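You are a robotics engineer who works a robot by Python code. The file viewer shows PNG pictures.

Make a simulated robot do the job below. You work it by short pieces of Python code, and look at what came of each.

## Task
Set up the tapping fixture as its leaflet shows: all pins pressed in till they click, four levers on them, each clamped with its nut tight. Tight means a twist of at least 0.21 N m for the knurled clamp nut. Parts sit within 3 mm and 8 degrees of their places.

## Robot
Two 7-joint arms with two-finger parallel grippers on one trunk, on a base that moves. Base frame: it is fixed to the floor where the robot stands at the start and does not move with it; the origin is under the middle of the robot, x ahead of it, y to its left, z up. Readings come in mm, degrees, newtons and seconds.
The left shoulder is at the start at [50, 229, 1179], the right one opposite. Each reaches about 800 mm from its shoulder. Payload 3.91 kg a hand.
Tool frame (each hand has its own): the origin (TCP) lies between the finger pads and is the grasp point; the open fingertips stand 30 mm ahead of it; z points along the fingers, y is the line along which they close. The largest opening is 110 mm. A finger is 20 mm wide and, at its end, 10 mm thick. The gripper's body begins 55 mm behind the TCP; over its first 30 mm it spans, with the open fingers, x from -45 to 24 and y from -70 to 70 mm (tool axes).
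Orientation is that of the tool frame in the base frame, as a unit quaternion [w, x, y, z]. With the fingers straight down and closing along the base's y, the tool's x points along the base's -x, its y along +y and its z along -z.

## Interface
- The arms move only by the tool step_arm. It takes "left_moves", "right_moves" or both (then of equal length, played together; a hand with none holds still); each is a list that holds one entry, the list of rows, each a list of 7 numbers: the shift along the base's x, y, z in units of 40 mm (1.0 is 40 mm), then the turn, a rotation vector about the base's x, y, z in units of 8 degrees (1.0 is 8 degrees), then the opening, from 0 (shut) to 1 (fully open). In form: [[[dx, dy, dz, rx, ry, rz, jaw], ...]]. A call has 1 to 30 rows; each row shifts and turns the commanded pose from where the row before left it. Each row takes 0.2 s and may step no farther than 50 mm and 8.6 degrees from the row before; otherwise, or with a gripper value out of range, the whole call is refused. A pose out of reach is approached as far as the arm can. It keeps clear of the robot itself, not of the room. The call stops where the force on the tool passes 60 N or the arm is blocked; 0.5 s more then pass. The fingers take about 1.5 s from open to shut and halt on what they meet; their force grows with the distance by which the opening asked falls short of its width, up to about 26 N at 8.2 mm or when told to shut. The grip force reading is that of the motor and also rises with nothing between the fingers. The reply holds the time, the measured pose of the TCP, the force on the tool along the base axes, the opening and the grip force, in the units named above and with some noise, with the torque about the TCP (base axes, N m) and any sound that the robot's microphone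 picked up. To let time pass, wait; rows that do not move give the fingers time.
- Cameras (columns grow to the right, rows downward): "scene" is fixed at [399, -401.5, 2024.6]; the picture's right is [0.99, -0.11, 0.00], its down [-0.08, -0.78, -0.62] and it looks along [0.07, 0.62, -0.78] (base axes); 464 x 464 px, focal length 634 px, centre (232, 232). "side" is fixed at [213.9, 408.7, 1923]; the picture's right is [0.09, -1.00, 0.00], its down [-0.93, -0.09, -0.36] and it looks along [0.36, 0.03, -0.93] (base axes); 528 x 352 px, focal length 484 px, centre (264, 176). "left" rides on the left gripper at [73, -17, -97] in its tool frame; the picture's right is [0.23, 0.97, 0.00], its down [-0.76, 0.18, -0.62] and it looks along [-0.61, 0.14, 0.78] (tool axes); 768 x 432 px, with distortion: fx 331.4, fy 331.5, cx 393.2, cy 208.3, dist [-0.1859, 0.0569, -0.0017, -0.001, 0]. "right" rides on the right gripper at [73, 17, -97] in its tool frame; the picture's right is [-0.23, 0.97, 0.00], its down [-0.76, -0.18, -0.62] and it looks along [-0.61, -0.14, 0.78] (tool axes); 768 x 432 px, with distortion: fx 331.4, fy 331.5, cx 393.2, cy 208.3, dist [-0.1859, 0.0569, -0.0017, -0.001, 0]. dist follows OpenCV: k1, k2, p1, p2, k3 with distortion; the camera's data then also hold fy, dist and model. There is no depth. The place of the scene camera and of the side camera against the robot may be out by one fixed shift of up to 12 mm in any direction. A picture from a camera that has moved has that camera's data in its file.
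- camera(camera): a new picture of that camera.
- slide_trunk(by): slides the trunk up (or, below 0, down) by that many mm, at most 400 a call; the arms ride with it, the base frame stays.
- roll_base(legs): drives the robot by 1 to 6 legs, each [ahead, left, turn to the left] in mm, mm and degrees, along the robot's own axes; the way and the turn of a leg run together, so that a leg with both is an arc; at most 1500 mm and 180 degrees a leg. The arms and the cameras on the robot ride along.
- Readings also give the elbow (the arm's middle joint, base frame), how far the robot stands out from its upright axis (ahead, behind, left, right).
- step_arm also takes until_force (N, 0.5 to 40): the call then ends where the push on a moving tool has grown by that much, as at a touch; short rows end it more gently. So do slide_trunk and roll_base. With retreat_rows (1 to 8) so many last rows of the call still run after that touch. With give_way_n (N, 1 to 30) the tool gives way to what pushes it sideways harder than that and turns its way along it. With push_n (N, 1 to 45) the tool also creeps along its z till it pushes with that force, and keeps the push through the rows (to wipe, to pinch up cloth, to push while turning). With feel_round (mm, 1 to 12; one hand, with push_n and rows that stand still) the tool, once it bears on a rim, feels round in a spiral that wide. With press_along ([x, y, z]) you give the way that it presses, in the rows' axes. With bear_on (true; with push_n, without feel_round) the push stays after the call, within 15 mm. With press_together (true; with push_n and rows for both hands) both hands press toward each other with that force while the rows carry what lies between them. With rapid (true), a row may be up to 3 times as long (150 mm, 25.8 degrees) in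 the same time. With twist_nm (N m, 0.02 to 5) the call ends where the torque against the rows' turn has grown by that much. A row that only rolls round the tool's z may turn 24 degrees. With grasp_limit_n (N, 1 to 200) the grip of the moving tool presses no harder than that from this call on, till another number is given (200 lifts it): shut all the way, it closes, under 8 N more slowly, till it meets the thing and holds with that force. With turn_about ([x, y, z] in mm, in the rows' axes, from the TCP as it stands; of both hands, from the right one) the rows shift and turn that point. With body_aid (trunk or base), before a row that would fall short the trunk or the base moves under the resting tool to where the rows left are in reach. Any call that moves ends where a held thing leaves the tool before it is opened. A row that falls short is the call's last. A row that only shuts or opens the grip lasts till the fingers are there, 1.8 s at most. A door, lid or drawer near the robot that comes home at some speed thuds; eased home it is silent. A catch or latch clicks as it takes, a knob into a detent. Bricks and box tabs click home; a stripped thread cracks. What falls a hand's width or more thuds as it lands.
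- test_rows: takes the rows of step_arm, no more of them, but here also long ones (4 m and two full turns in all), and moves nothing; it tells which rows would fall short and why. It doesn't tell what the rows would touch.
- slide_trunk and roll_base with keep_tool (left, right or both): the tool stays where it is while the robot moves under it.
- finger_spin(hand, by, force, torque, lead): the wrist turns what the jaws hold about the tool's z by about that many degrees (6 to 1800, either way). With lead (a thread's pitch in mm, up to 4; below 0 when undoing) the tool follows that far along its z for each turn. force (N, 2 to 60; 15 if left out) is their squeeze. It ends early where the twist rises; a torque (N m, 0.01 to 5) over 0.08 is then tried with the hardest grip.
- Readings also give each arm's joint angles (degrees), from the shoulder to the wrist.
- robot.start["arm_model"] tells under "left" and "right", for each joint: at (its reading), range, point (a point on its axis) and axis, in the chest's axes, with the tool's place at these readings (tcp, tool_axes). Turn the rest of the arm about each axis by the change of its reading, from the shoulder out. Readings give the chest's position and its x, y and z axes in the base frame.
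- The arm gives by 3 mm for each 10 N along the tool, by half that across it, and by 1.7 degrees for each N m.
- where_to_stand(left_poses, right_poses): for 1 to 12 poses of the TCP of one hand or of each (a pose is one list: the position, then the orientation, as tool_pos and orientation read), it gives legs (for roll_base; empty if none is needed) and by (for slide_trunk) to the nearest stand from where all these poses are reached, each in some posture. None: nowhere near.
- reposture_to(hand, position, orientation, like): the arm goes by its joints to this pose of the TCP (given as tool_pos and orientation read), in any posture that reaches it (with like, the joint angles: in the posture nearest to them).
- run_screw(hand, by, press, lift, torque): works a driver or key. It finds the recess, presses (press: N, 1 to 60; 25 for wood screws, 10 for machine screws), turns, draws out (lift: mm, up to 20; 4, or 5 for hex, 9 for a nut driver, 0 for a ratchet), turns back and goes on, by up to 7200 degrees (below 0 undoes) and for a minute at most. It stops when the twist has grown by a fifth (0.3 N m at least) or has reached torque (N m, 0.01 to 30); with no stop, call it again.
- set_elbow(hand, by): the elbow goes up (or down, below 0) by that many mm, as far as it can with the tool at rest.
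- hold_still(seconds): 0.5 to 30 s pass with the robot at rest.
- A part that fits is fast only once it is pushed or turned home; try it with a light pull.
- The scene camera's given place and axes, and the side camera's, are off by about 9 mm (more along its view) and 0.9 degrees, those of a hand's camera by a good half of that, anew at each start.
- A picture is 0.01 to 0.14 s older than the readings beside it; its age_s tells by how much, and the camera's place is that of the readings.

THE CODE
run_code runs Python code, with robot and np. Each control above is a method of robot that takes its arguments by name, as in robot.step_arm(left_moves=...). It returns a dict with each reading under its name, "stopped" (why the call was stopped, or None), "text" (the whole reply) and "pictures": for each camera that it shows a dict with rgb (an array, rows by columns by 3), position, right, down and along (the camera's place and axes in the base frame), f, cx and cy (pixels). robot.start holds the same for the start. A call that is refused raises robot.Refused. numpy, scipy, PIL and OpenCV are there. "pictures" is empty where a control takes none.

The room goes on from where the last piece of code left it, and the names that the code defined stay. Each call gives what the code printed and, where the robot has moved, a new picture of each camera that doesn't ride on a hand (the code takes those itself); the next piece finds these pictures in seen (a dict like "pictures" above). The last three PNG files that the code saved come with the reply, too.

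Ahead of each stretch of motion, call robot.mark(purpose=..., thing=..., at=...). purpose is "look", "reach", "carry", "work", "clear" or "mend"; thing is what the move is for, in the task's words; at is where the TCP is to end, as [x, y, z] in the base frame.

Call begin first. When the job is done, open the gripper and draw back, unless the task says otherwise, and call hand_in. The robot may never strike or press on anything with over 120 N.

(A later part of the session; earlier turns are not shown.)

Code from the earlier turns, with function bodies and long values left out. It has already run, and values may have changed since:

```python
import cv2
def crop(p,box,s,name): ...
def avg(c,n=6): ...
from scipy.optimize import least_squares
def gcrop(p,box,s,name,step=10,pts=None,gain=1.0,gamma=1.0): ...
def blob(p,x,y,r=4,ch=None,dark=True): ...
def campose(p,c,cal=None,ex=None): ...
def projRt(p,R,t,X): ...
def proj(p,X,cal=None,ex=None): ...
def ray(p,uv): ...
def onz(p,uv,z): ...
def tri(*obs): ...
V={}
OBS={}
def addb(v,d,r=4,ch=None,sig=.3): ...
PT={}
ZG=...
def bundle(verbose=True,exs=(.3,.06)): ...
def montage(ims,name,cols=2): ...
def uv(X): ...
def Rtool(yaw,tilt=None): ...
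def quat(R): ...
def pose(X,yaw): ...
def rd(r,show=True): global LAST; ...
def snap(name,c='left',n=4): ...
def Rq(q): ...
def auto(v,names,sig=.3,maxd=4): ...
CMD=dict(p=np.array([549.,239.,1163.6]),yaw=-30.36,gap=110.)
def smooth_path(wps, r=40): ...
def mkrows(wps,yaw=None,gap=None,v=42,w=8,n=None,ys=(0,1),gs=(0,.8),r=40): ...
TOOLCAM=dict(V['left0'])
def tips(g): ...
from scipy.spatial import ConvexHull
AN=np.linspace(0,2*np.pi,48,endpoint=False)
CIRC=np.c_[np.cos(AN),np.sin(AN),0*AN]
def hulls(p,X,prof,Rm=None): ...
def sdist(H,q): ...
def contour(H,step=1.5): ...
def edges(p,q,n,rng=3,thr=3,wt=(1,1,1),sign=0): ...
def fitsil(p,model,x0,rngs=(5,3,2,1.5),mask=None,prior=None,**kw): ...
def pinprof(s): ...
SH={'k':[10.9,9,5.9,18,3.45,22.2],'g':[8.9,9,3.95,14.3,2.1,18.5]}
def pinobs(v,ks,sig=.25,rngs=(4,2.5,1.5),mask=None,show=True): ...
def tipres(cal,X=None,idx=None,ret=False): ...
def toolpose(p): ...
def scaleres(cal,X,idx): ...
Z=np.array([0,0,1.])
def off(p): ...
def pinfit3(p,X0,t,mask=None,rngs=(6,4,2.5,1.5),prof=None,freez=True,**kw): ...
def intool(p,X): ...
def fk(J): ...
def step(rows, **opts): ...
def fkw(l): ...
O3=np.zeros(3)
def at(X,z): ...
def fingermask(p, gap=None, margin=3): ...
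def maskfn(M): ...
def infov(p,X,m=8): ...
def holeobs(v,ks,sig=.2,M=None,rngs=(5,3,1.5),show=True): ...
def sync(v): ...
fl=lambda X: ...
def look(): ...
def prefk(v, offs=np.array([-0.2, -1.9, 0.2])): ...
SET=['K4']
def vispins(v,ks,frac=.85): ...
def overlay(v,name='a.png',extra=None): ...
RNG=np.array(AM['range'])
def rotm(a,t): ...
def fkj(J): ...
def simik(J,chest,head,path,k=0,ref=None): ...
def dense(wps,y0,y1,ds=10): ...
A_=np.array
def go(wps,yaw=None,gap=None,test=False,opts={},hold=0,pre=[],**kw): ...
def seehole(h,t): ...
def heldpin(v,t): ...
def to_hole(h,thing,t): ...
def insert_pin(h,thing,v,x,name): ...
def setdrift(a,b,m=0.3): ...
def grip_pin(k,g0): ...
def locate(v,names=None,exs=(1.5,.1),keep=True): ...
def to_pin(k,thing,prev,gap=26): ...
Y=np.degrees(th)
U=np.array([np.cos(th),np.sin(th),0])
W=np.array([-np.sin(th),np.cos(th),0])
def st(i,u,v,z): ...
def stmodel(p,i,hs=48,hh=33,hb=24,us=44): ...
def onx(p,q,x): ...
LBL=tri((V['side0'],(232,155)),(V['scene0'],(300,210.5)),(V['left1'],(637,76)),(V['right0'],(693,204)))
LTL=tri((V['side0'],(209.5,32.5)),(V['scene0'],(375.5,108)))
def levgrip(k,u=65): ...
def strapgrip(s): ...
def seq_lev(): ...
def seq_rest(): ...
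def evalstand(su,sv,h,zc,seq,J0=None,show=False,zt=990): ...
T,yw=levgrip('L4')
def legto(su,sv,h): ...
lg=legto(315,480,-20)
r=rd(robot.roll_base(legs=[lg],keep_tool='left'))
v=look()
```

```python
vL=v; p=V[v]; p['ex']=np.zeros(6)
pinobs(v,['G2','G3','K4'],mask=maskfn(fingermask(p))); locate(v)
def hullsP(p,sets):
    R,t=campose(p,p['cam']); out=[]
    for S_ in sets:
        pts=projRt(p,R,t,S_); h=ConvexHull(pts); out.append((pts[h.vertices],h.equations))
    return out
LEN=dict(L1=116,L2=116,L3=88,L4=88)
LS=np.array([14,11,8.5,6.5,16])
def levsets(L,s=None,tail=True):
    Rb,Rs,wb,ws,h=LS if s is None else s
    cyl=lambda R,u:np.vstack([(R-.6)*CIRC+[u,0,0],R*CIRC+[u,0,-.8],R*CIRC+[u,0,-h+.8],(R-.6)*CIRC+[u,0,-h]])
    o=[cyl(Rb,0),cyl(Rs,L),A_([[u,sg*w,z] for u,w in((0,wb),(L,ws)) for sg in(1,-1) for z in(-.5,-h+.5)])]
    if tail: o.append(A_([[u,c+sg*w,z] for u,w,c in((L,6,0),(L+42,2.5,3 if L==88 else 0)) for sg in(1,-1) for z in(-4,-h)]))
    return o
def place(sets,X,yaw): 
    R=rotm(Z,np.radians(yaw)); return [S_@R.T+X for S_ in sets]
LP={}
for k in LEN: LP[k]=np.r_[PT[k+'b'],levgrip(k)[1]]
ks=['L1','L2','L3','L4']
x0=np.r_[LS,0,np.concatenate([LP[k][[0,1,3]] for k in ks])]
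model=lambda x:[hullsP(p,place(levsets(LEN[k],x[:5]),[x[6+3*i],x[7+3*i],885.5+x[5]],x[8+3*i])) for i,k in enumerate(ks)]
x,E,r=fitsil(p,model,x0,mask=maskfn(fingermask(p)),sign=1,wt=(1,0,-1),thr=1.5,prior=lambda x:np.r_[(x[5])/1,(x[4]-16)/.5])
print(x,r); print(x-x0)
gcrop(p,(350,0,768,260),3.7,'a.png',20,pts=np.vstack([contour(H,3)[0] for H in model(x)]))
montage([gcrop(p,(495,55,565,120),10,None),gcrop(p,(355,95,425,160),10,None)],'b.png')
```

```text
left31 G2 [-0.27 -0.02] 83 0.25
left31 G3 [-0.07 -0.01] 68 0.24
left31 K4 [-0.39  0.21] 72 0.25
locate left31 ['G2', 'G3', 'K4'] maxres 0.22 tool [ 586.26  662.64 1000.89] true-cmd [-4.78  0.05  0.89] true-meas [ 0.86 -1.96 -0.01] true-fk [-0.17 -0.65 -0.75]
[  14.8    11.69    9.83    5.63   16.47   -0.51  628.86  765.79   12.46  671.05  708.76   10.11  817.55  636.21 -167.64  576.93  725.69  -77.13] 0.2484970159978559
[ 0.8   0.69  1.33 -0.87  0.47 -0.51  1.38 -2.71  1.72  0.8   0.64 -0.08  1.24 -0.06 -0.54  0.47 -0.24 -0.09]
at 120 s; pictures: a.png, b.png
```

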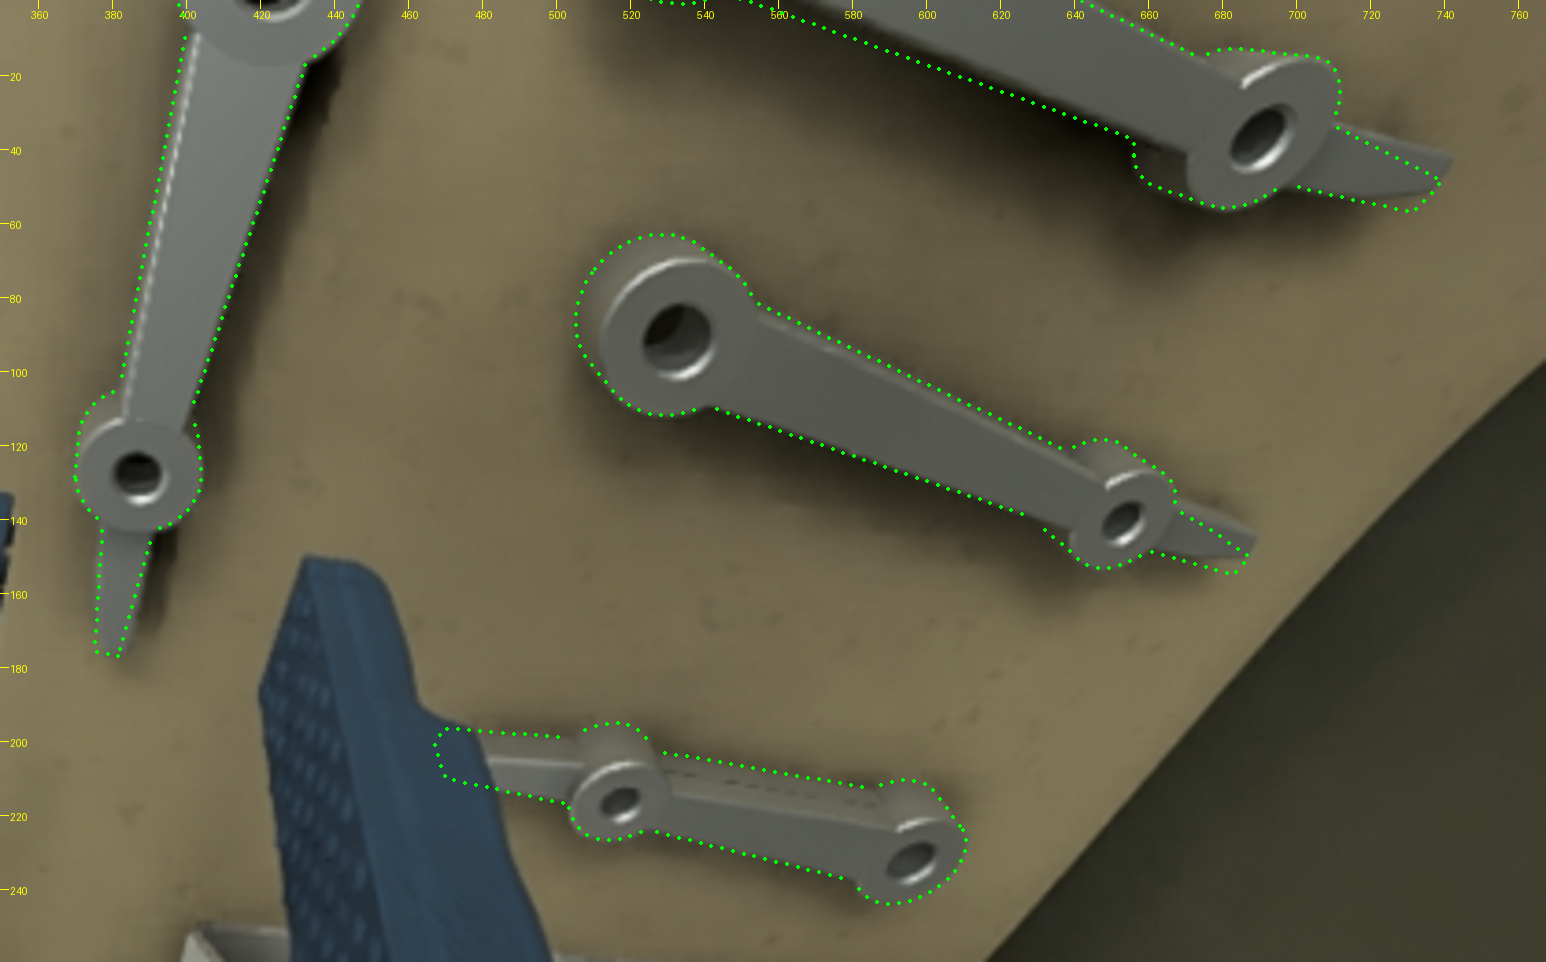

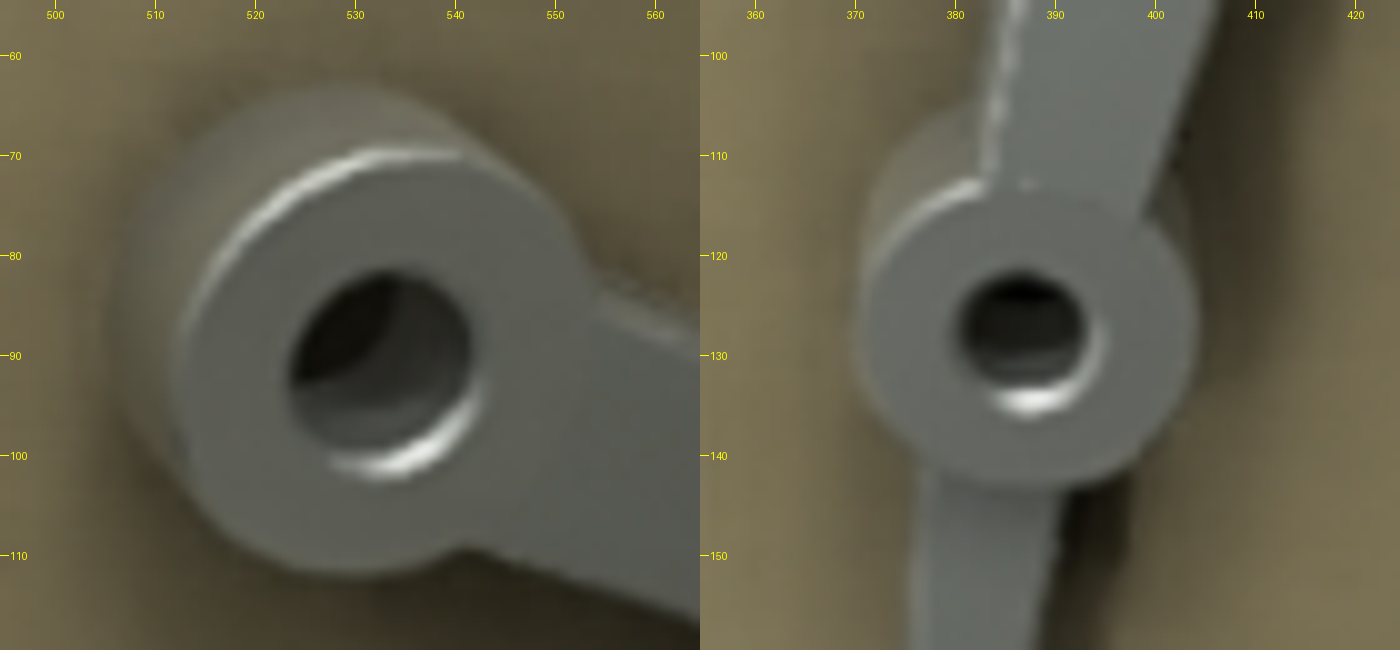

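```python
LS=np.array([14.8,11.6,9.8,5.6,16.])
for i,k in enumerate(ks):
    if k!='L1': LP[k]=np.array([x[6+3*i],x[7+3*i],885.2,x[8+3*i]])
LP['L1'][:3]+=[.6,.2,-.1]
def contour(H,step=1.5,n=None):
    P_,N_=[],[]
    for i,(v,e) in enumerate(H[:getattr(H,'n',None)]):
        v=np.vstack([v,v[:1]]); s=np.r_[0,np.cumsum(np.linalg.norm(np.diff(v,axis=0),axis=1))]
        t=np.arange(0,s[-1],step); q=np.c_[np.interp(t,s,v[:,0]),np.interp(t,s,v[:,1])]
        n=e[(q@e[:,:2].T+e[:,2]).argmax(1),:2]
        oth=[h for j,h in enumerate(H) if j!=i]
        m=sdist(oth,q)>1.0 if oth else np.ones(len(q),bool)
        P_.append(q[m]);N_.append(n[m])
    return np.vstack(P_),np.vstack(N_)
class HL(list): n=None
def levsets(L):
    Rb,Rs,wb,ws,h=LS
    cyl=lambda R,u:np.vstack([(R-.6)*CIRC+[u,0,0],R*CIRC+[u,0,-.8],R*CIRC+[u,0,-h+.8],(R-.6)*CIRC+[u,0,-h]])
    o=[cyl(Rb,0),cyl(Rs,L)]
    for a,b in ((0,.37),(.33,.7),(.66,1)):
        o.append(A_([[f*L,sg*(wb+(ws-wb)*f),z] for f in(a,b) for sg in(1,-1) for z in(-.5,-h+.5)]))
    o.append(A_([[u,c+sg*w,z] for u,w,c in((L,6,0),(L+25,5,2),(L+43,3,5)) for sg in(1,-1) for z in(-3,-h)]))
    return o
def levH(p,k,q):
    H=HL(hullsP(p,place(levsets(LEN[k]),q[:3],q[3]))); H.n=5; return H
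def levfit(v,k,q0,sz=.3,rngs=(5,3,2,1.5),**kw):
    p=V[v]; model=lambda x:[levH(p,k,q0+x)]
    x,E,r=fitsil(p,model,np.zeros(4),rngs=rngs,mask=maskfn(fingermask(p)),prior=lambda x:x/[10,10,sz,5],**{**dict(sign=1,wt=(1,0,-1),thr=1.5),**kw})
    print('lever fit',k,x,len(E),round(r,2)); return q0+x
def dirv(y): return A_([np.cos(np.radians(y)),np.sin(np.radians(y)),0])
def levpts(p,k,q):
    return np.vstack([contour(levH(p,k,q),4)[0],proj(p,q[:3]+6.5*CIRC[::3]-Z),proj(p,q[:3]+dirv(q[3])*LEN[k]+4.5*CIRC[::3]-Z)])
def toolyaw(p):
    Rt,t=toolpose(p); return np.degrees(np.arctan2(-Rt[1,0],-Rt[0,0]))
def near(a,b): return b+(a-b+180)%360-180
def sync(v):
    CMD['p']=toolpose(V[v])[1].copy(); CMD['yaw']=near(toolyaw(V[v]),CMD['yaw'])
GU=64
def gp(q): return q[:3]+dirv(q[3])*GU+Z*17
sync(vL); FO=CMD['p']-fkw(LAST)
T=gp(LP['L4'])
go([T+Z*45,T+Z*9],yaw=LP['L4'][3],v=26,r=20,ys=(0,.5))
v=look(); prefk(v,FO); p=V[v]
ks_,mk=vispins(v,SET); print(ks_)
if len(ks_): pinobs(v,ks_,mask=mk); locate(v,exs=(.7,.1))
q=levfit(v,'L4',LP['L4']); print('grip in tool',intool(p,gp(q)),q[3]-toolyaw(p))
gcrop(p,(0,0,768,330),2,'a.png',20,pts=levpts(p,'L4',q),gamma=.8)
```

```text
t 121.2 pos [590.7, 664.4, 910.8] yaw,ry,rx [-77.18   0.25   0.05] F [0.2, 0.3, -0.5] T [-0.01, 0.0, 0.02] gap 31.4 0.0 stop None
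   >> left joints allow a turn about the tool's z of: [130.0, -210.0]
   cmd [591.19 663.3  911.2 ] meas-cmd [-0.49  1.1  -0.4 ] J [66.5, 79.9, -95.9, 93.0, 83.7, -61.4, -42.3]
[]
lever fit L4 [-0.1   1.93  2.73  0.19] 210 0.24
grip in tool [ 0.82 -0.33  6.  ] 0.19956009066814318
at 121 s; pictures: scene, side, a.png
```

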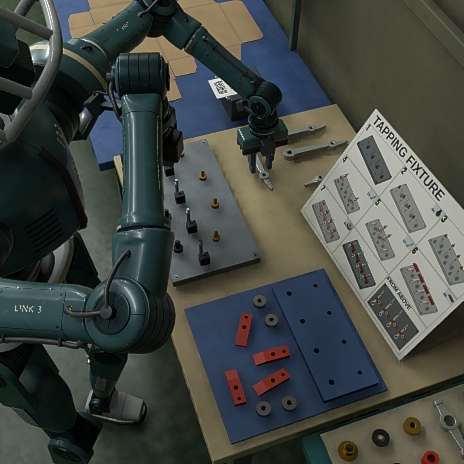

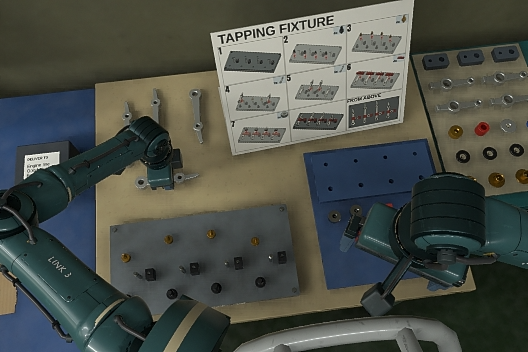

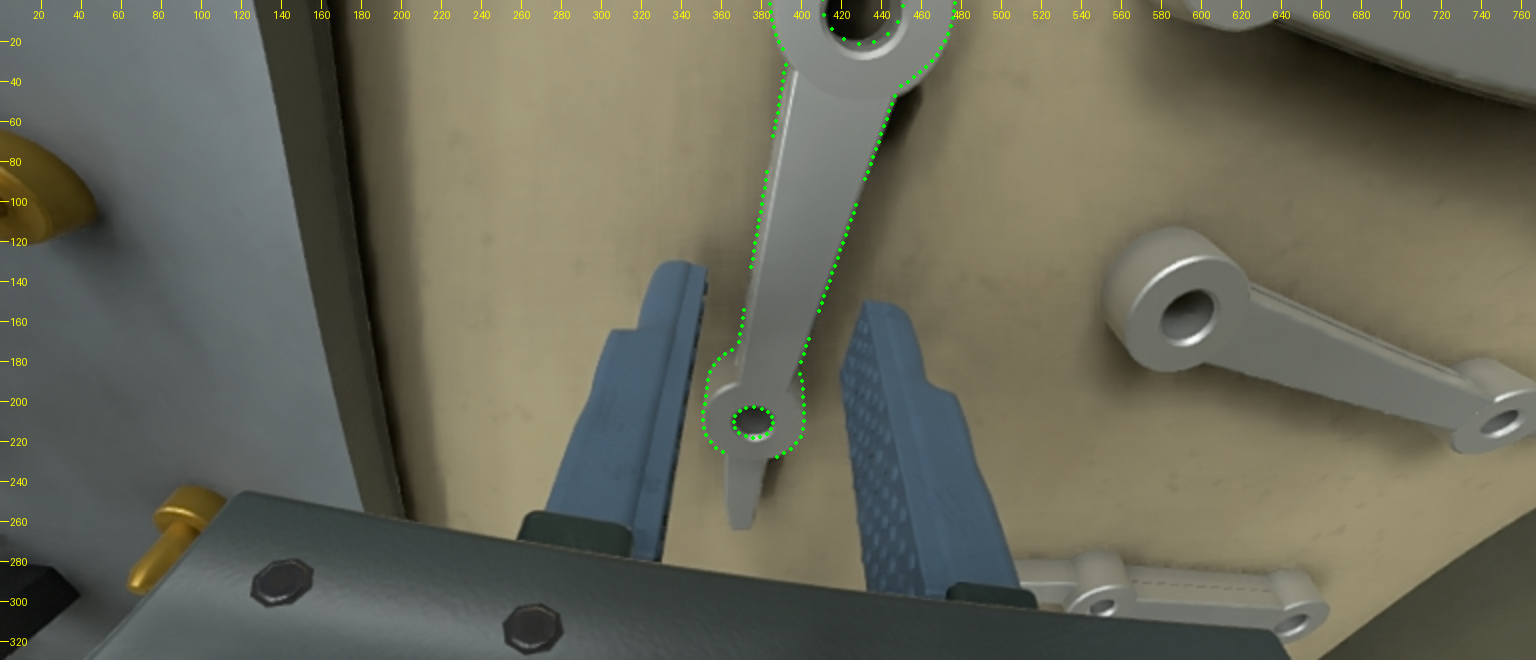

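```python
def circfit(v,X,r0,rngs=(5,3,1.5),**kw):
    p=V[v]; model=lambda x:[hulls(p,X+[x[0],x[1],0],[[(r0+x[2],0)]])]
    x,E,r=fitsil(p,model,[0,0,0],rngs=rngs,mask=maskfn(fingermask(p)),**{**dict(sign=1,thr=5),**kw})
    return X+[x[0],x[1],0],r0+x[2],len(E),round(r,2)
def ends(k,q=None):
    q=LP[k] if q is None else q; return q[:3]-Z,q[:3]+dirv(q[3])*LEN[k]-Z
for vv in (vL,v):
    for k,j in [('L2',0),('L2',1),('L4',1),('L3',0),('L3',1),('L1',1)]:
        if infov(V[vv],ends(k)[j],12):
            try:
                o=circfit(vv,ends(k)[j],(6.4,4.4)[j]); print(vv,k,j,o,o[0]-ends(k)[j])
            except Exception as e: print('x')
RB,RS=6.35,4.35
def levfit(v,k,q0,sz=.1,rngs=(6,3,2,1.5),wsil=.15,M=None):
    p=V[v]; mk=maskfn(fingermask(p,margin=1) if M is None else M); x=np.zeros(4)
    mh=lambda x:[hulls(p,c,[[(r,0)]]) for c,r in zip(ends(k,q0+x),(RB,RS))]
    for rng in rngs:
        E=[]
        for H in mh(x):
            q,n=contour(H); e,ok=edges(p,q,n,rng,thr=6,sign=1); E.append(e[ok&mk(q)])
        q,n=contour(levH(p,k,q0+x)); e,ok=edges(p,q,n,rng,thr=1.5,sign=1,wt=(1,0,-1)); Es=e[ok&mk(q)]
        f=lambda x:np.concatenate([sdist(H,e) for H,e in zip(mh(x),E)]+[wsil*sdist(levH(p,k,q0+x),Es)]+[x/[10,10,sz*3,5]/3]*9)
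        s=least_squares(f,x,loss='soft_l1',f_scale=max(.3,rng/5)); x=s.x
    print('lever fit',k,x,[len(e) for e in E],len(Es),[np.abs(sdist(H,e)).mean().round(2) for H,e in zip(mh(x),E) if len(e)]); return q0+x
q=levfit(v,'L4',LP['L4']); print('grip in tool',intool(p,gp(q)),q[3]-toolyaw(p))
q=levfit(v,'L4',LP['L4'],sz=3); print('grip in tool',intool(p,gp(q)),q[3]-toolyaw(p))
gcrop(p,(300,0,500,280),5,'a.png',20,pts=levpts(p,'L4',q),gamma=.8)
```

```text
left31 L2 0 (array([670.81, 708.58, 884.2 ]), np.float64(6.361155697596269), 39, np.float64(0.01)) [-0.24 -0.18  0.  ]
left31 L2 1 (array([784.87, 728.75, 884.2 ]), np.float64(4.260013949022879), 21, np.float64(0.08)) [-0.37 -0.37  0.  ]
left31 L4 1 (array([596.37, 640.04, 884.2 ]), np.float64(4.355044673920116), 26, np.float64(0.05)) [-0.17  0.14  0.  ]
left31 L3 0 (array([816.99, 636.47, 884.2 ]), np.float64(6.1765669202125615), 24, np.float64(0.2)) [-0.56  0.26  0.  ]
left31 L3 1 (array([731.3, 617.4, 884.2]), np.float64(4.365049797790757), 19, np.float64(0.19)) [-0.29  0.02  0.  ]
left31 L1 1 (array([741.84, 790.48, 884.21]), np.float64(4.285440702924882), 31, np.float64(0.09)) [-0.21  0.16  0.  ]
left32 L2 0 (array([671.87, 709.01, 884.2 ]), np.float64(6.361906961458743), 54, np.float64(0.03)) [0.82 0.25 0.  ]
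left32 L2 1 (array([786.52, 729.15, 884.2 ]), np.float64(4.039100919256573), 31, np.float64(0.21)) [1.28 0.03 0.  ]
left32 L4 1 (array([597.41, 640.39, 884.2 ]), np.float64(4.340475752492363), 35, np.float64(0.14)) [0.88 0.49 0.  ]
left32 L3 0 (array([815.8 , 637.88, 884.2 ]), np.float64(8.952837180824314), 18, np.float64(0.16)) [-1.75  1.67  0.  ]
left32 L3 1 (array([733.18, 618.11, 884.2 ]), np.float64(3.5174637408243314), 6, np.float64(0.05)) [1.59 0.73 0.  ]
lever fit L4 [ 1.17  0.49 -0.05 -0.22] [43, 33] 209 [np.float64(0.13), np.float64(0.23)]
grip in tool [-0.87  0.13  8.78] -0.21382747274788017
lever fit L4 [ 1.17  0.47 -0.07 -0.2 ] [44, 33] 209 [np.float64(0.12), np.float64(0.24)]
grip in tool [-0.88  0.15  8.8 ] -0.19539000247603155
at 121 s; pictures: a.png
```

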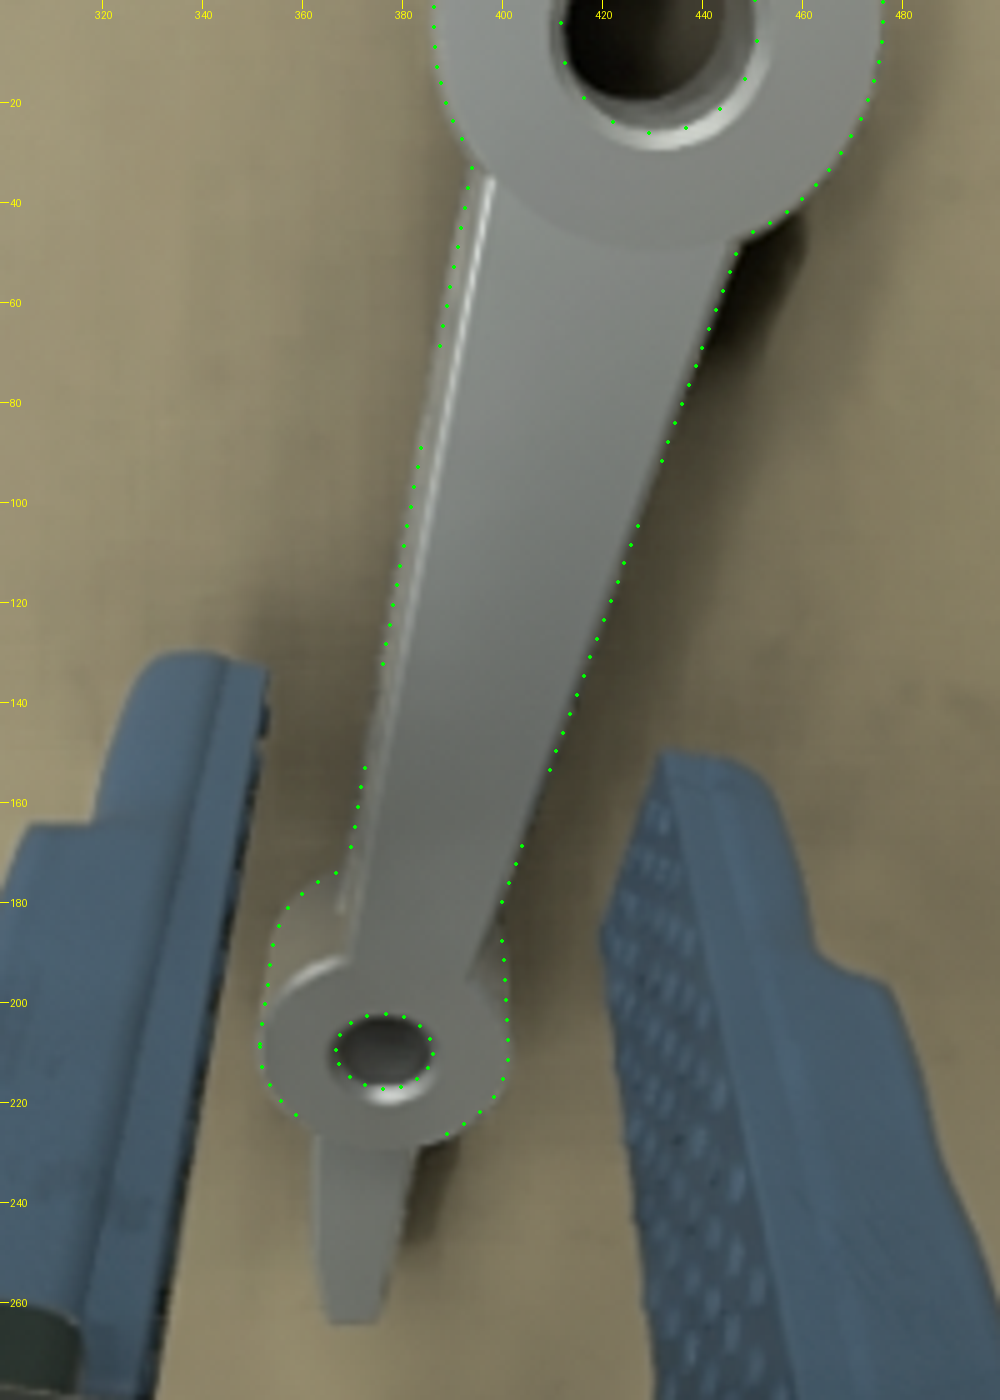

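```python
HELD={}
def hold_set(p,q): HELD['x']=intool(p,q[:3]); HELD['yaw']=near(q[3]-toolyaw(p),90); print('held',HELD)
def hold_get(p):
    Rt,t=toolpose(p); return np.r_[t+Rt@HELD['x'],toolyaw(p)+HELD['yaw']]
def grip_lever(v,k,q,flip=0):
    sync(v); o=CMD['p']-fkw(LAST)
    d=gp(q)-CMD['p']; dy=near(q[3]+flip-CMD['yaw'],0); assert abs(dy)<3 and np.linalg.norm(d)<14
    step([(d*[1,1,.6],dy,26),(d*[0,0,.4],0,21),(O3,0,0)])
    v=look(); prefk(v,o); q2=levfit(v,k,q,sz=.4); hold_set(V[v],q2); sync(v)
    gcrop(V[v],(250,0,550,280),3,'b.png',20,pts=levpts(V[v],k,q2),gamma=.8)
    return v
for i in (1,2,3,4): PT['H%d'%i]=st(i,44,-51,25)
BOX=A_([[a*10,b*8,z] for a in(1,-1) for b in(1,-1) for z in(-25,-.2)])
def heelobs(v,ks,M,sig=.4):
    p=V[v]; mk=maskfn(M)
    for k in ks:
        if not infov(p,PT[k],25) or np.linalg.norm(PT[k]-p['position'])>300: continue
        model=lambda x:[hullsP(p,place([BOX],PT[k]+[x[0],x[1],0],Y))]
        c=contour(model([0,0])[0])[0]
        if mk(c).mean()<.8: continue
        x,E,r=fitsil(p,model,[0,0],rngs=(5,3,1.5),mask=mk,sign=1,thr=5)
        if len(E)>.55*len(c): OBS[(v,k)]=(proj(p,PT[k]+[x[0],x[1],0])[0],sig)
def blank(M,H,m=3):
    m2=np.zeros_like(M)
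    for vv,_ in H: cv2.fillConvexPoly(m2,np.clip(np.round(vv),-3000,3000).astype(np.int32),1)
    M[cv2.dilate(m2,np.ones((2*m+1,2*m+1),np.uint8))>0]=0; return M
def vispins(v,ks,frac=.85,M=None):
    p=V[v]; mk=maskfn(fingermask(p) if M is None else M); out=[]
    for k in ks:
        if infov(p,PT[k],35) and infov(p,PT[k]+Z*22,15) and np.linalg.norm(PT[k]-p['position'])<330:
            if mk(contour(hulls(p,PT[k],pinprof(SH[k[0].lower()])))[0]).mean()>frac: out.append(k)
    return out,mk
HEELS=['H1','H2','H3','H4']
def see_station_lever(k,i):
    v=look(); p=V[v]; prefk(v,FO)
    M=blank(fingermask(p),levH(p,k,hold_get(p)),5)
    ks_,mk=vispins(v,SET,.75,M)
    if ks_: pinobs(v,ks_,mask=mk,show=False,rngs=(6,3,1.5))
    heelobs(v,HEELS,M); locate(v)
    q=levfit(v,k,hold_get(p),rngs=(4,2,1.5)); sync(v)
    b,s=ends(k,q); print('big hole off',uv(b-PT['B%d'%i]),'small hole off',uv(s-PT['S%d'%i]))
    overlay(v,extra=np.vstack([levpts(p,k,q)]+[contour(hullsP(p,place([BOX],PT[h],Y)),5)[0] for h in HEELS if infov(p,PT[h])]))
    return v,q
def toolfor(B,yaw):
    # tool pose that puts the held part's origin at B with this yaw
    ty=yaw-HELD['yaw']; return B-Rtool(ty).apply(HELD['x']),ty
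q=levfit(v,'L4',LP['L4'])
v=grip_lever(v,'L4',q)
assert 9<LAST['left_finger_gap']<17
T,ty=toolfor(st(1,0,0,25),Y); print(T,ty)
robot.mark(purpose='carry',thing='first short lever',at=fl(T))
go([at(CMD['p'],992),at(T,992),T+Z*27],yaw=ty,r=32,ys=(.1,.85))
v,q=see_station_lever('L4',1)
```

```text
lever fit L4 [ 1.17  0.49 -0.05 -0.22] [43, 33] 209 [np.float64(0.13), np.float64(0.23)]
t 122.9 pos [591.8, 664.0, 903.4] yaw,ry,rx [-77.18   0.09   0.07] F [0.3, -0.2, -0.4] T [0.03, -0.03, 0.0] gap 13.8 26.1 stop None
   >> left joints allow a turn about the tool's z of: [130.0, -210.0]
   cmd [592.12 663.73 902.15] meas-cmd [-0.32  0.27  1.25] fk [591.89 663.97 903.42]
lever fit L4 [-0.4  -0.42 -0.01  0.  ] [46, 20] 150 [np.float64(0.1), np.float64(0.18)]
held {'x': array([64.01,  0.36, 17.46]), 'yaw': np.float64(-0.3370854275099191)}
[376.91 717.55 934.06] 13.013374671502213
t 126.9 pos [376.6, 719.4, 960.6] yaw,ry,rx [12.52  0.02  0.23] F [-0.7, 0.0, -1.1] T [-0.01, -0.01, 0.0] gap 13.8 25.9 stop None
   >> left joints allow a turn about the tool's z of: [220.0, -130.0]
   cmd [376.91 717.55 961.06] meas-cmd [-0.31  1.85 -0.46] J [68.3, 120.8, -108.2, 132.2, 71.6, -55.7, 47.5]
locate left34 ['G3', 'G2', 'H2'] maxres 0.75 tool [378.67 717.89 958.88] true-cmd [ 1.75  0.34 -2.18] true-meas [ 2.07 -1.51 -1.72] true-fk [ 1.21 -0.15 -2.05]
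lever fit L4 [-0.    0.02 -0.01  0.47] [46, 21] 0 [np.float64(0.08), np.float64(0.46)]
big hole off [ 1.81  0.95 48.75] small hole off [ 1.84  0.34 48.76]
at 127 s; pictures: scene, side, b.png, a.png
```

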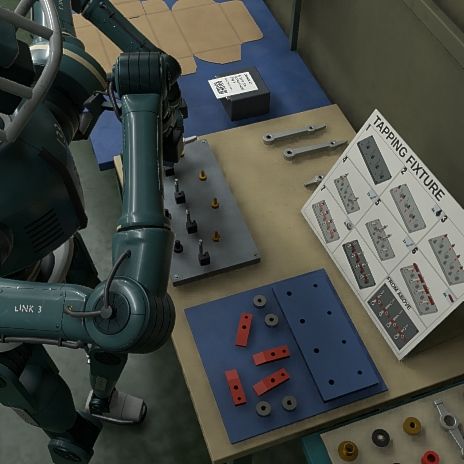

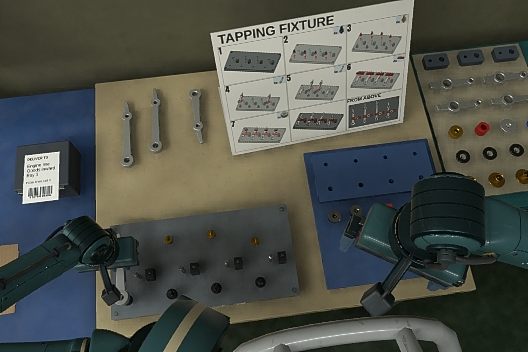

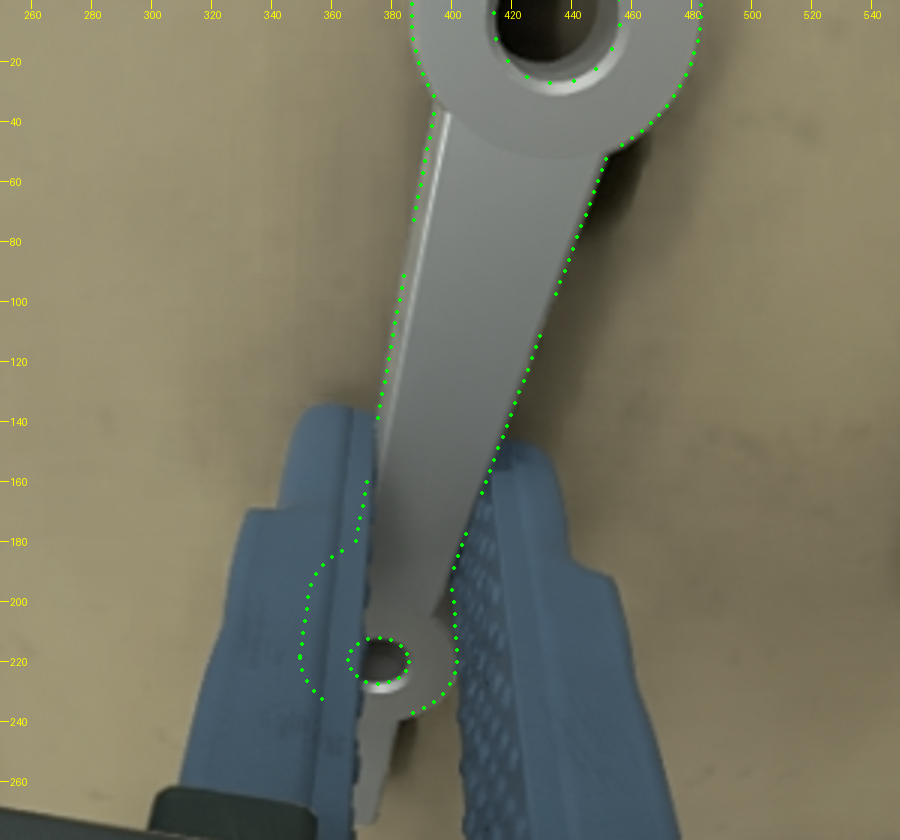

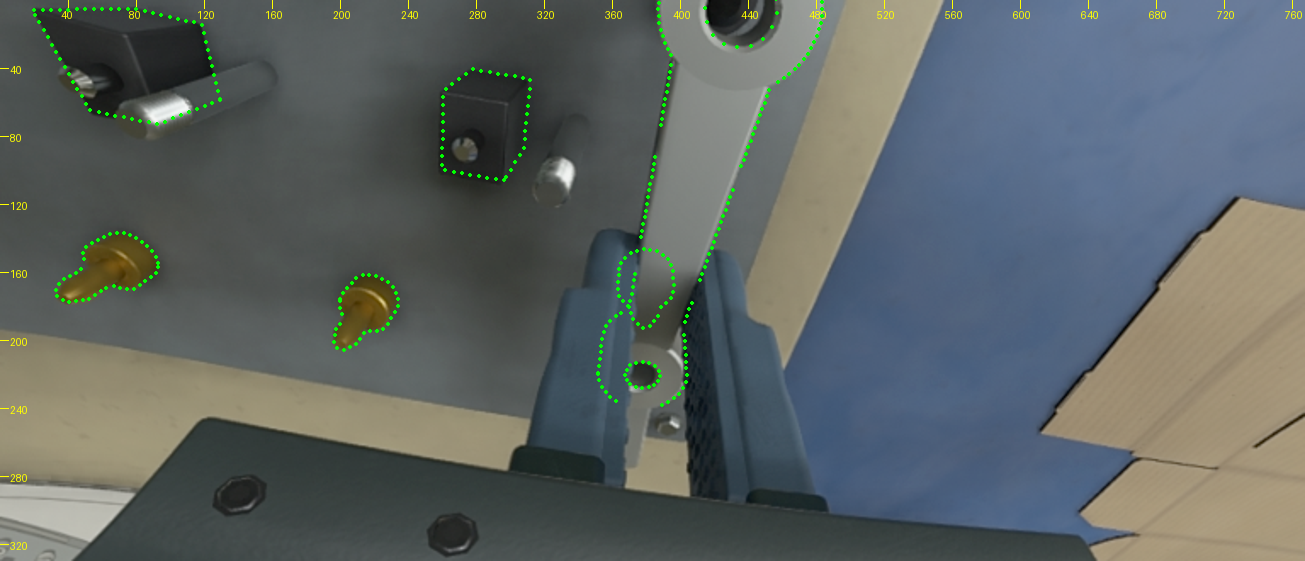

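```python
def lower_onto(T,ty,over=2.,f=6,ds=4.5,first=1.):
    d=T-CMD['p']; dz=-d[2]+over-first; d[2]=-first; dy=near(ty-CMD['yaw'],0)
    print('correction',uv(d),dy,dz); assert np.linalg.norm(d[:2])<5.5 and abs(dy)<3
    n=int(np.ceil(dz/ds))
    return step([(d,dy,0)]+[(-Z*dz/n,0,0)]*n,until_force=f)
HELD['yaw']=-.2; T,ty=toolfor(st(1,0,0,25),Y); CMD['p']+=[-.3,0,.7]
r=lower_onto(T,ty)
v,q=see_station_lever('L4',1)
```

```text
correction [-1.49 -0.17 -1.  ] 0.7224810645423645 26.519730882312615
t 128.8 pos [375.7, 717.2, 935.4] yaw,ry,rx [13.21 -0.09  0.24] F [0.4, 0.2, -1.6] T [-0.03, -0.02, 0.01] gap 13.8 25.7 stop None
   >> left joints allow a turn about the tool's z of: [230.0, -140.0]
   cmd [376.95 717.4  932.06] meas-cmd [-1.25 -0.2   3.34] fk [376.01 717.58 935.84]
locate left35 ['G2'] maxres 0.01 tool [376.08 717.19 935.25] true-cmd [-0.87 -0.21  3.19] true-meas [ 0.38 -0.01 -0.15] true-fk [ 0.07 -0.39 -0.59]
lever fit L4 [ 1.09 -0.49 -0.11  1.24] [38, 19] 0 [np.float64(0.62), np.float64(0.48)]
big hole off [ 0.09 -0.96 24.99] small hole off [ 0.09  1.32 25.  ]
at 129 s; pictures: scene, side, a.png
```

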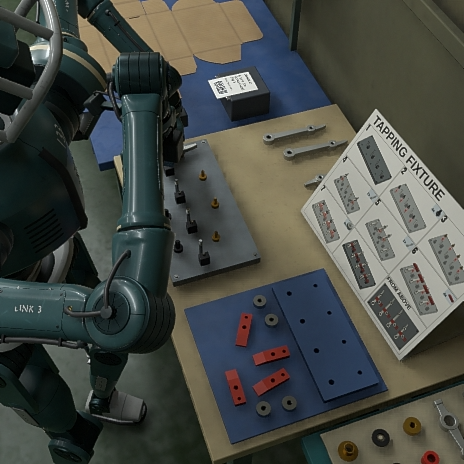

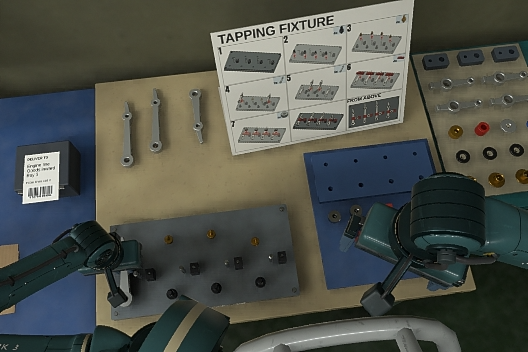

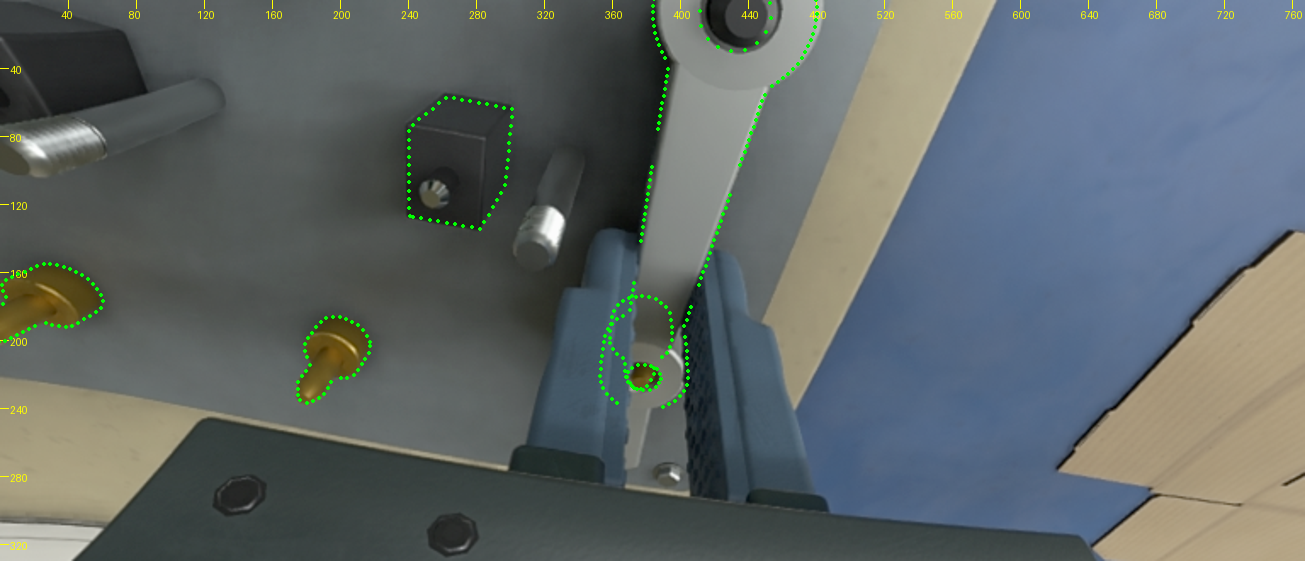

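```python
r=step([(-Z*2.5,0,0)])
robot.mark(purpose='clear',thing='first short lever',at=fl(at(CMD['p'],992)))
r=step([(Z*1.5,0,22)])
CMD['p']=fkw(LAST)+FO
LP['L3']=np.array([817.1,636.5,885.2,-167.45]); LP['L2']=np.array([670.7,708.55,885.2,10.03])
LP['L1'][3]=10.8; LP['L1'][:3]=A_([741.84,790.48,885.2])-116*dirv(10.8)
T=gp(LP['L3'])
robot.mark(purpose='reach',thing='second short lever',at=fl(T))
go([at(CMD['p'],992),at(T+W*14,992),T+Z*10+W*4],yaw=LP['L3'][3]+180,gap=34,gs=(.15,.6),r=32)
def see_lever(k,others=()):
    v=look(); prefk(v,FO); p=V[v]
    q=levfit(v,k,LP[k],rngs=(9,5,3,1.5),sz=.3); print('grip in tool',intool(p,gp(q)),near(q[3]-toolyaw(p),90))
    gcrop(p,(0,0,768,330),1.7,'a.png',40,pts=levpts(p,k,q),gamma=.8); return v,q
v,q=see_lever('L3')
```

```text
t 129.2 pos [376.5, 716.9, 933.6] yaw,ry,rx [13.1  -0.06  0.47] F [0.7, 1.9, 5.9] T [0.04, 0.11, -0.03] gap 13.8 26.4 stop None
   >> left joints allow a turn about the tool's z of: [230.0, -140.0]
   cmd [376.08 717.19 932.75] meas-cmd [ 0.42 -0.29  0.85] fk [376.44 716.71 935.28]
t 130.0 pos [374.5, 717.1, 933.4] yaw,ry,rx [13.44  0.13  0.1 ] F [0.6, 0.2, 0.1] T [0.01, -0.01, 0.02] gap 21.8 0.1 stop None
   >> left joints allow a turn about the tool's z of: [230.0, -140.0]
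   cmd [376.08 717.19 934.25] meas-cmd [-1.58 -0.09 -0.85] fk [375.39 716.51 933.52]
t 133.3 pos [753.8, 629.0, 914.4] yaw,ry,rx [12.97 -0.11  0.01] F [0.3, 0.4, -0.2] T [0.02, 0.0, -0.01] gap 33.6 0.1 stop None
   >> left joints allow a turn about the tool's z of: [190.0, -150.0]
   cmd [753.75 626.5  912.2 ] meas-cmd [0.05 2.5  2.2 ] J [69.6, 46.9, -88.1, 39.1, 91.3, -71.0, 24.4]
lever fit L3 [ 0.59  0.59  0.1  -0.04] [41, 44] 169 [np.float64(0.21), np.float64(0.41)]
grip in tool [-0.04 -4.89 10.61] 179.6128131431252
at 133 s; pictures: scene, side, a.png
```

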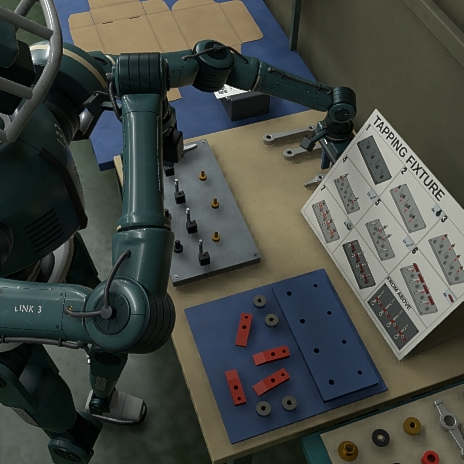

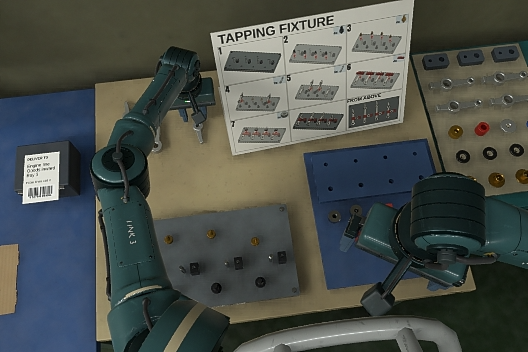

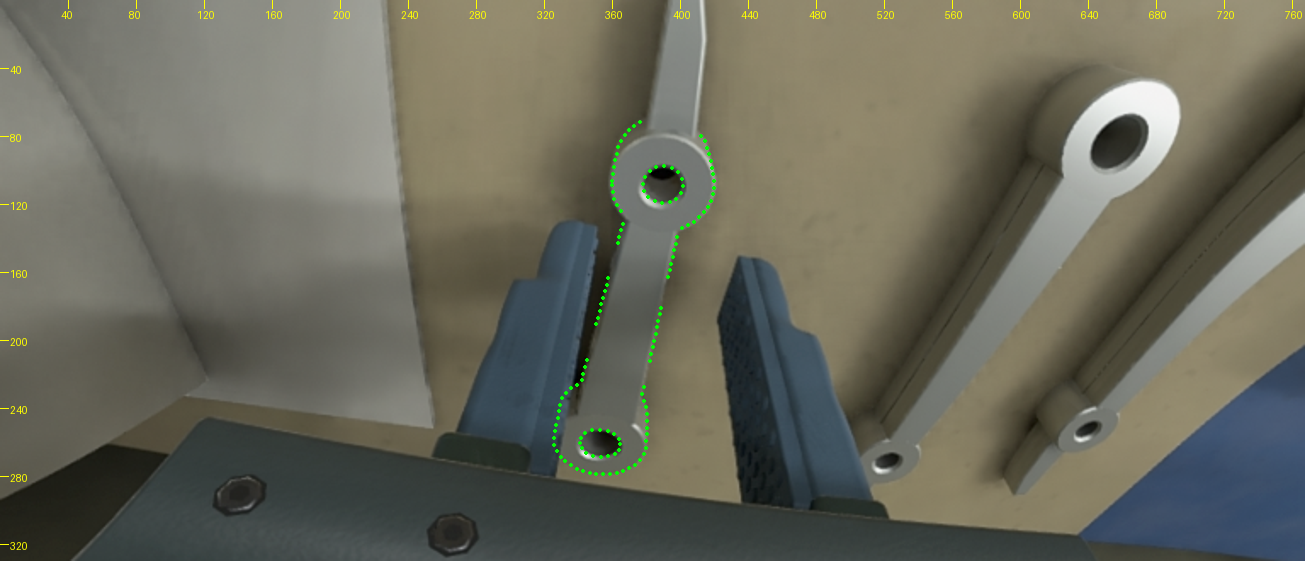

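```python
def mkrows(wps,yaw=None,gap=None,v=42,w=8.5,n=None,ys=(0,1),gs=(0,.8),r=40):
    pts=smooth_path([CMD['p']]+list(wps),r)
    s=np.r_[0,np.cumsum(np.linalg.norm(np.diff(pts,axis=0),axis=1))]; L=s[-1]
    yaw=CMD['yaw'] if yaw is None else yaw; gap=CMD['gap'] if gap is None else gap
    F=np.linspace(0,1,2001); fy=lambda f:CMD['yaw']+(yaw-CMD['yaw'])*np.clip((f-ys[0])/(ys[1]-ys[0]),0,1)
    sm=(F[1:]+F[:-1])/2*L
    vl=np.minimum(v,np.sqrt(7**2+2*13*np.minimum(sm,L-sm)))
    c=np.r_[0,np.cumsum(np.maximum(np.diff(F)*L/vl,np.abs(np.diff(fy(F)))/w))]
    N=max(1,int(np.ceil(c[-1]))); f=np.interp(np.linspace(0,c[-1],N+1),c,F)
    Pp=np.c_[[np.interp(f*L,s,pts[:,i]) for i in range(3)]].T; Yy=fy(f)
    G=CMD['gap']+(gap-CMD['gap'])*np.clip((f-gs[0])/(gs[1]-gs[0]),0,1)
    rows=[[*map(float,(Pp[i+1]-Pp[i])/40),0.,0.,float((Yy[i+1]-Yy[i])/8),float(G[i+1]/110)] for i in range(N)]
    return rows,dict(p=Pp[-1].copy(),yaw=yaw,gap=gap)
def leafclear(rows,pts):
    # least distance of tool-fixed points to the leaflet's left edge and face along the rows
    X=CMD['p'].copy();y=CMD['yaw'];out=[]
    edge=np.vstack([LBL+(LTL-LBL)*f-W*d+U*d*.08 for f in np.linspace(0,1,60) for d in (0,10,25,50,80)])
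    for r_ in rows:
        X=X+A_(r_[:3])*40;y+=r_[5]*8; Q=Rtool(y).apply(pts)+X
        out.append(np.linalg.norm(Q[:,None]-edge[None],axis=2).min())
    return np.round(out)
BODY=A_([[a,b,z] for a in(-24,0,24) for b in(-55,55) for z in range(-55,-116,-10)]+[[88,-17,-97],[80,-35,-97],[-45,20,-90],[-45,-20,-90]]+[[48*np.cos(a),48*np.sin(a),z] for a in AN[::4] for z in(-130,-160,-190)])
v=grip_lever(v,'L3',q,180)
assert 9<LAST['left_finger_gap']<17
T,ty=toolfor(st(4,0,0,25),Y); print(T,ty)
wp=[at(CMD['p']+W*14-U*8,992),U*770+W*460+Z*992,at(T,992),T+Z*27]
kw=dict(yaw=ty,r=32,ys=(.36,.96))
rows,_=mkrows(wp,**kw); print(len(rows),leafclear(rows,BODY),leafclear(rows,A_([[-64+15*np.cos(a),15*np.sin(a),z] for a in AN[::4] for z in(17,33)])))
go(wp,test=True,**kw) if len(rows)<=30 else None
```

```text
t 134.5 pos [754.7, 623.6, 903.2] yaw,ry,rx [12.4  -0.1   0.13] F [1.1, 0.7, -0.1] T [-0.04, 0.03, 0.01] gap 13.4 25.7 stop None
   >> left joints allow a turn about the tool's z of: [190.0, -150.0]
   cmd [755.21 623.22 902.3 ] meas-cmd [-0.51  0.38  0.9 ] fk [755.67 623.25 903.41]
lever fit L3 [ 0.46 -0.63  0.21 -0.23] [0, 44] 101 [np.float64(0.36)]
held {'x': array([-64.11,   0.12,  17.34]), 'yaw': np.float64(179.9677862895337)}
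[437.56 448.36 933.93] -167.2914970455414
28 [ 14.  16.  20.  29.  57.  76.  92. 103. 110. 115. 116. 114. 116. 122. 131. 142. 153. 160. 169. 179. 192. 206. 221. 230. 233. 236. 232. 226.] [138. 127. 110.  86.  72.  59.  47.  36.  30.  34.  46.  61.  79.  98. 116. 134. 153. 171. 189. 207. 225. 241. 257. 273. 286. 296. 299. 296.]
28 every row is in reach
at 135 s; pictures: scene, side, b.png
```

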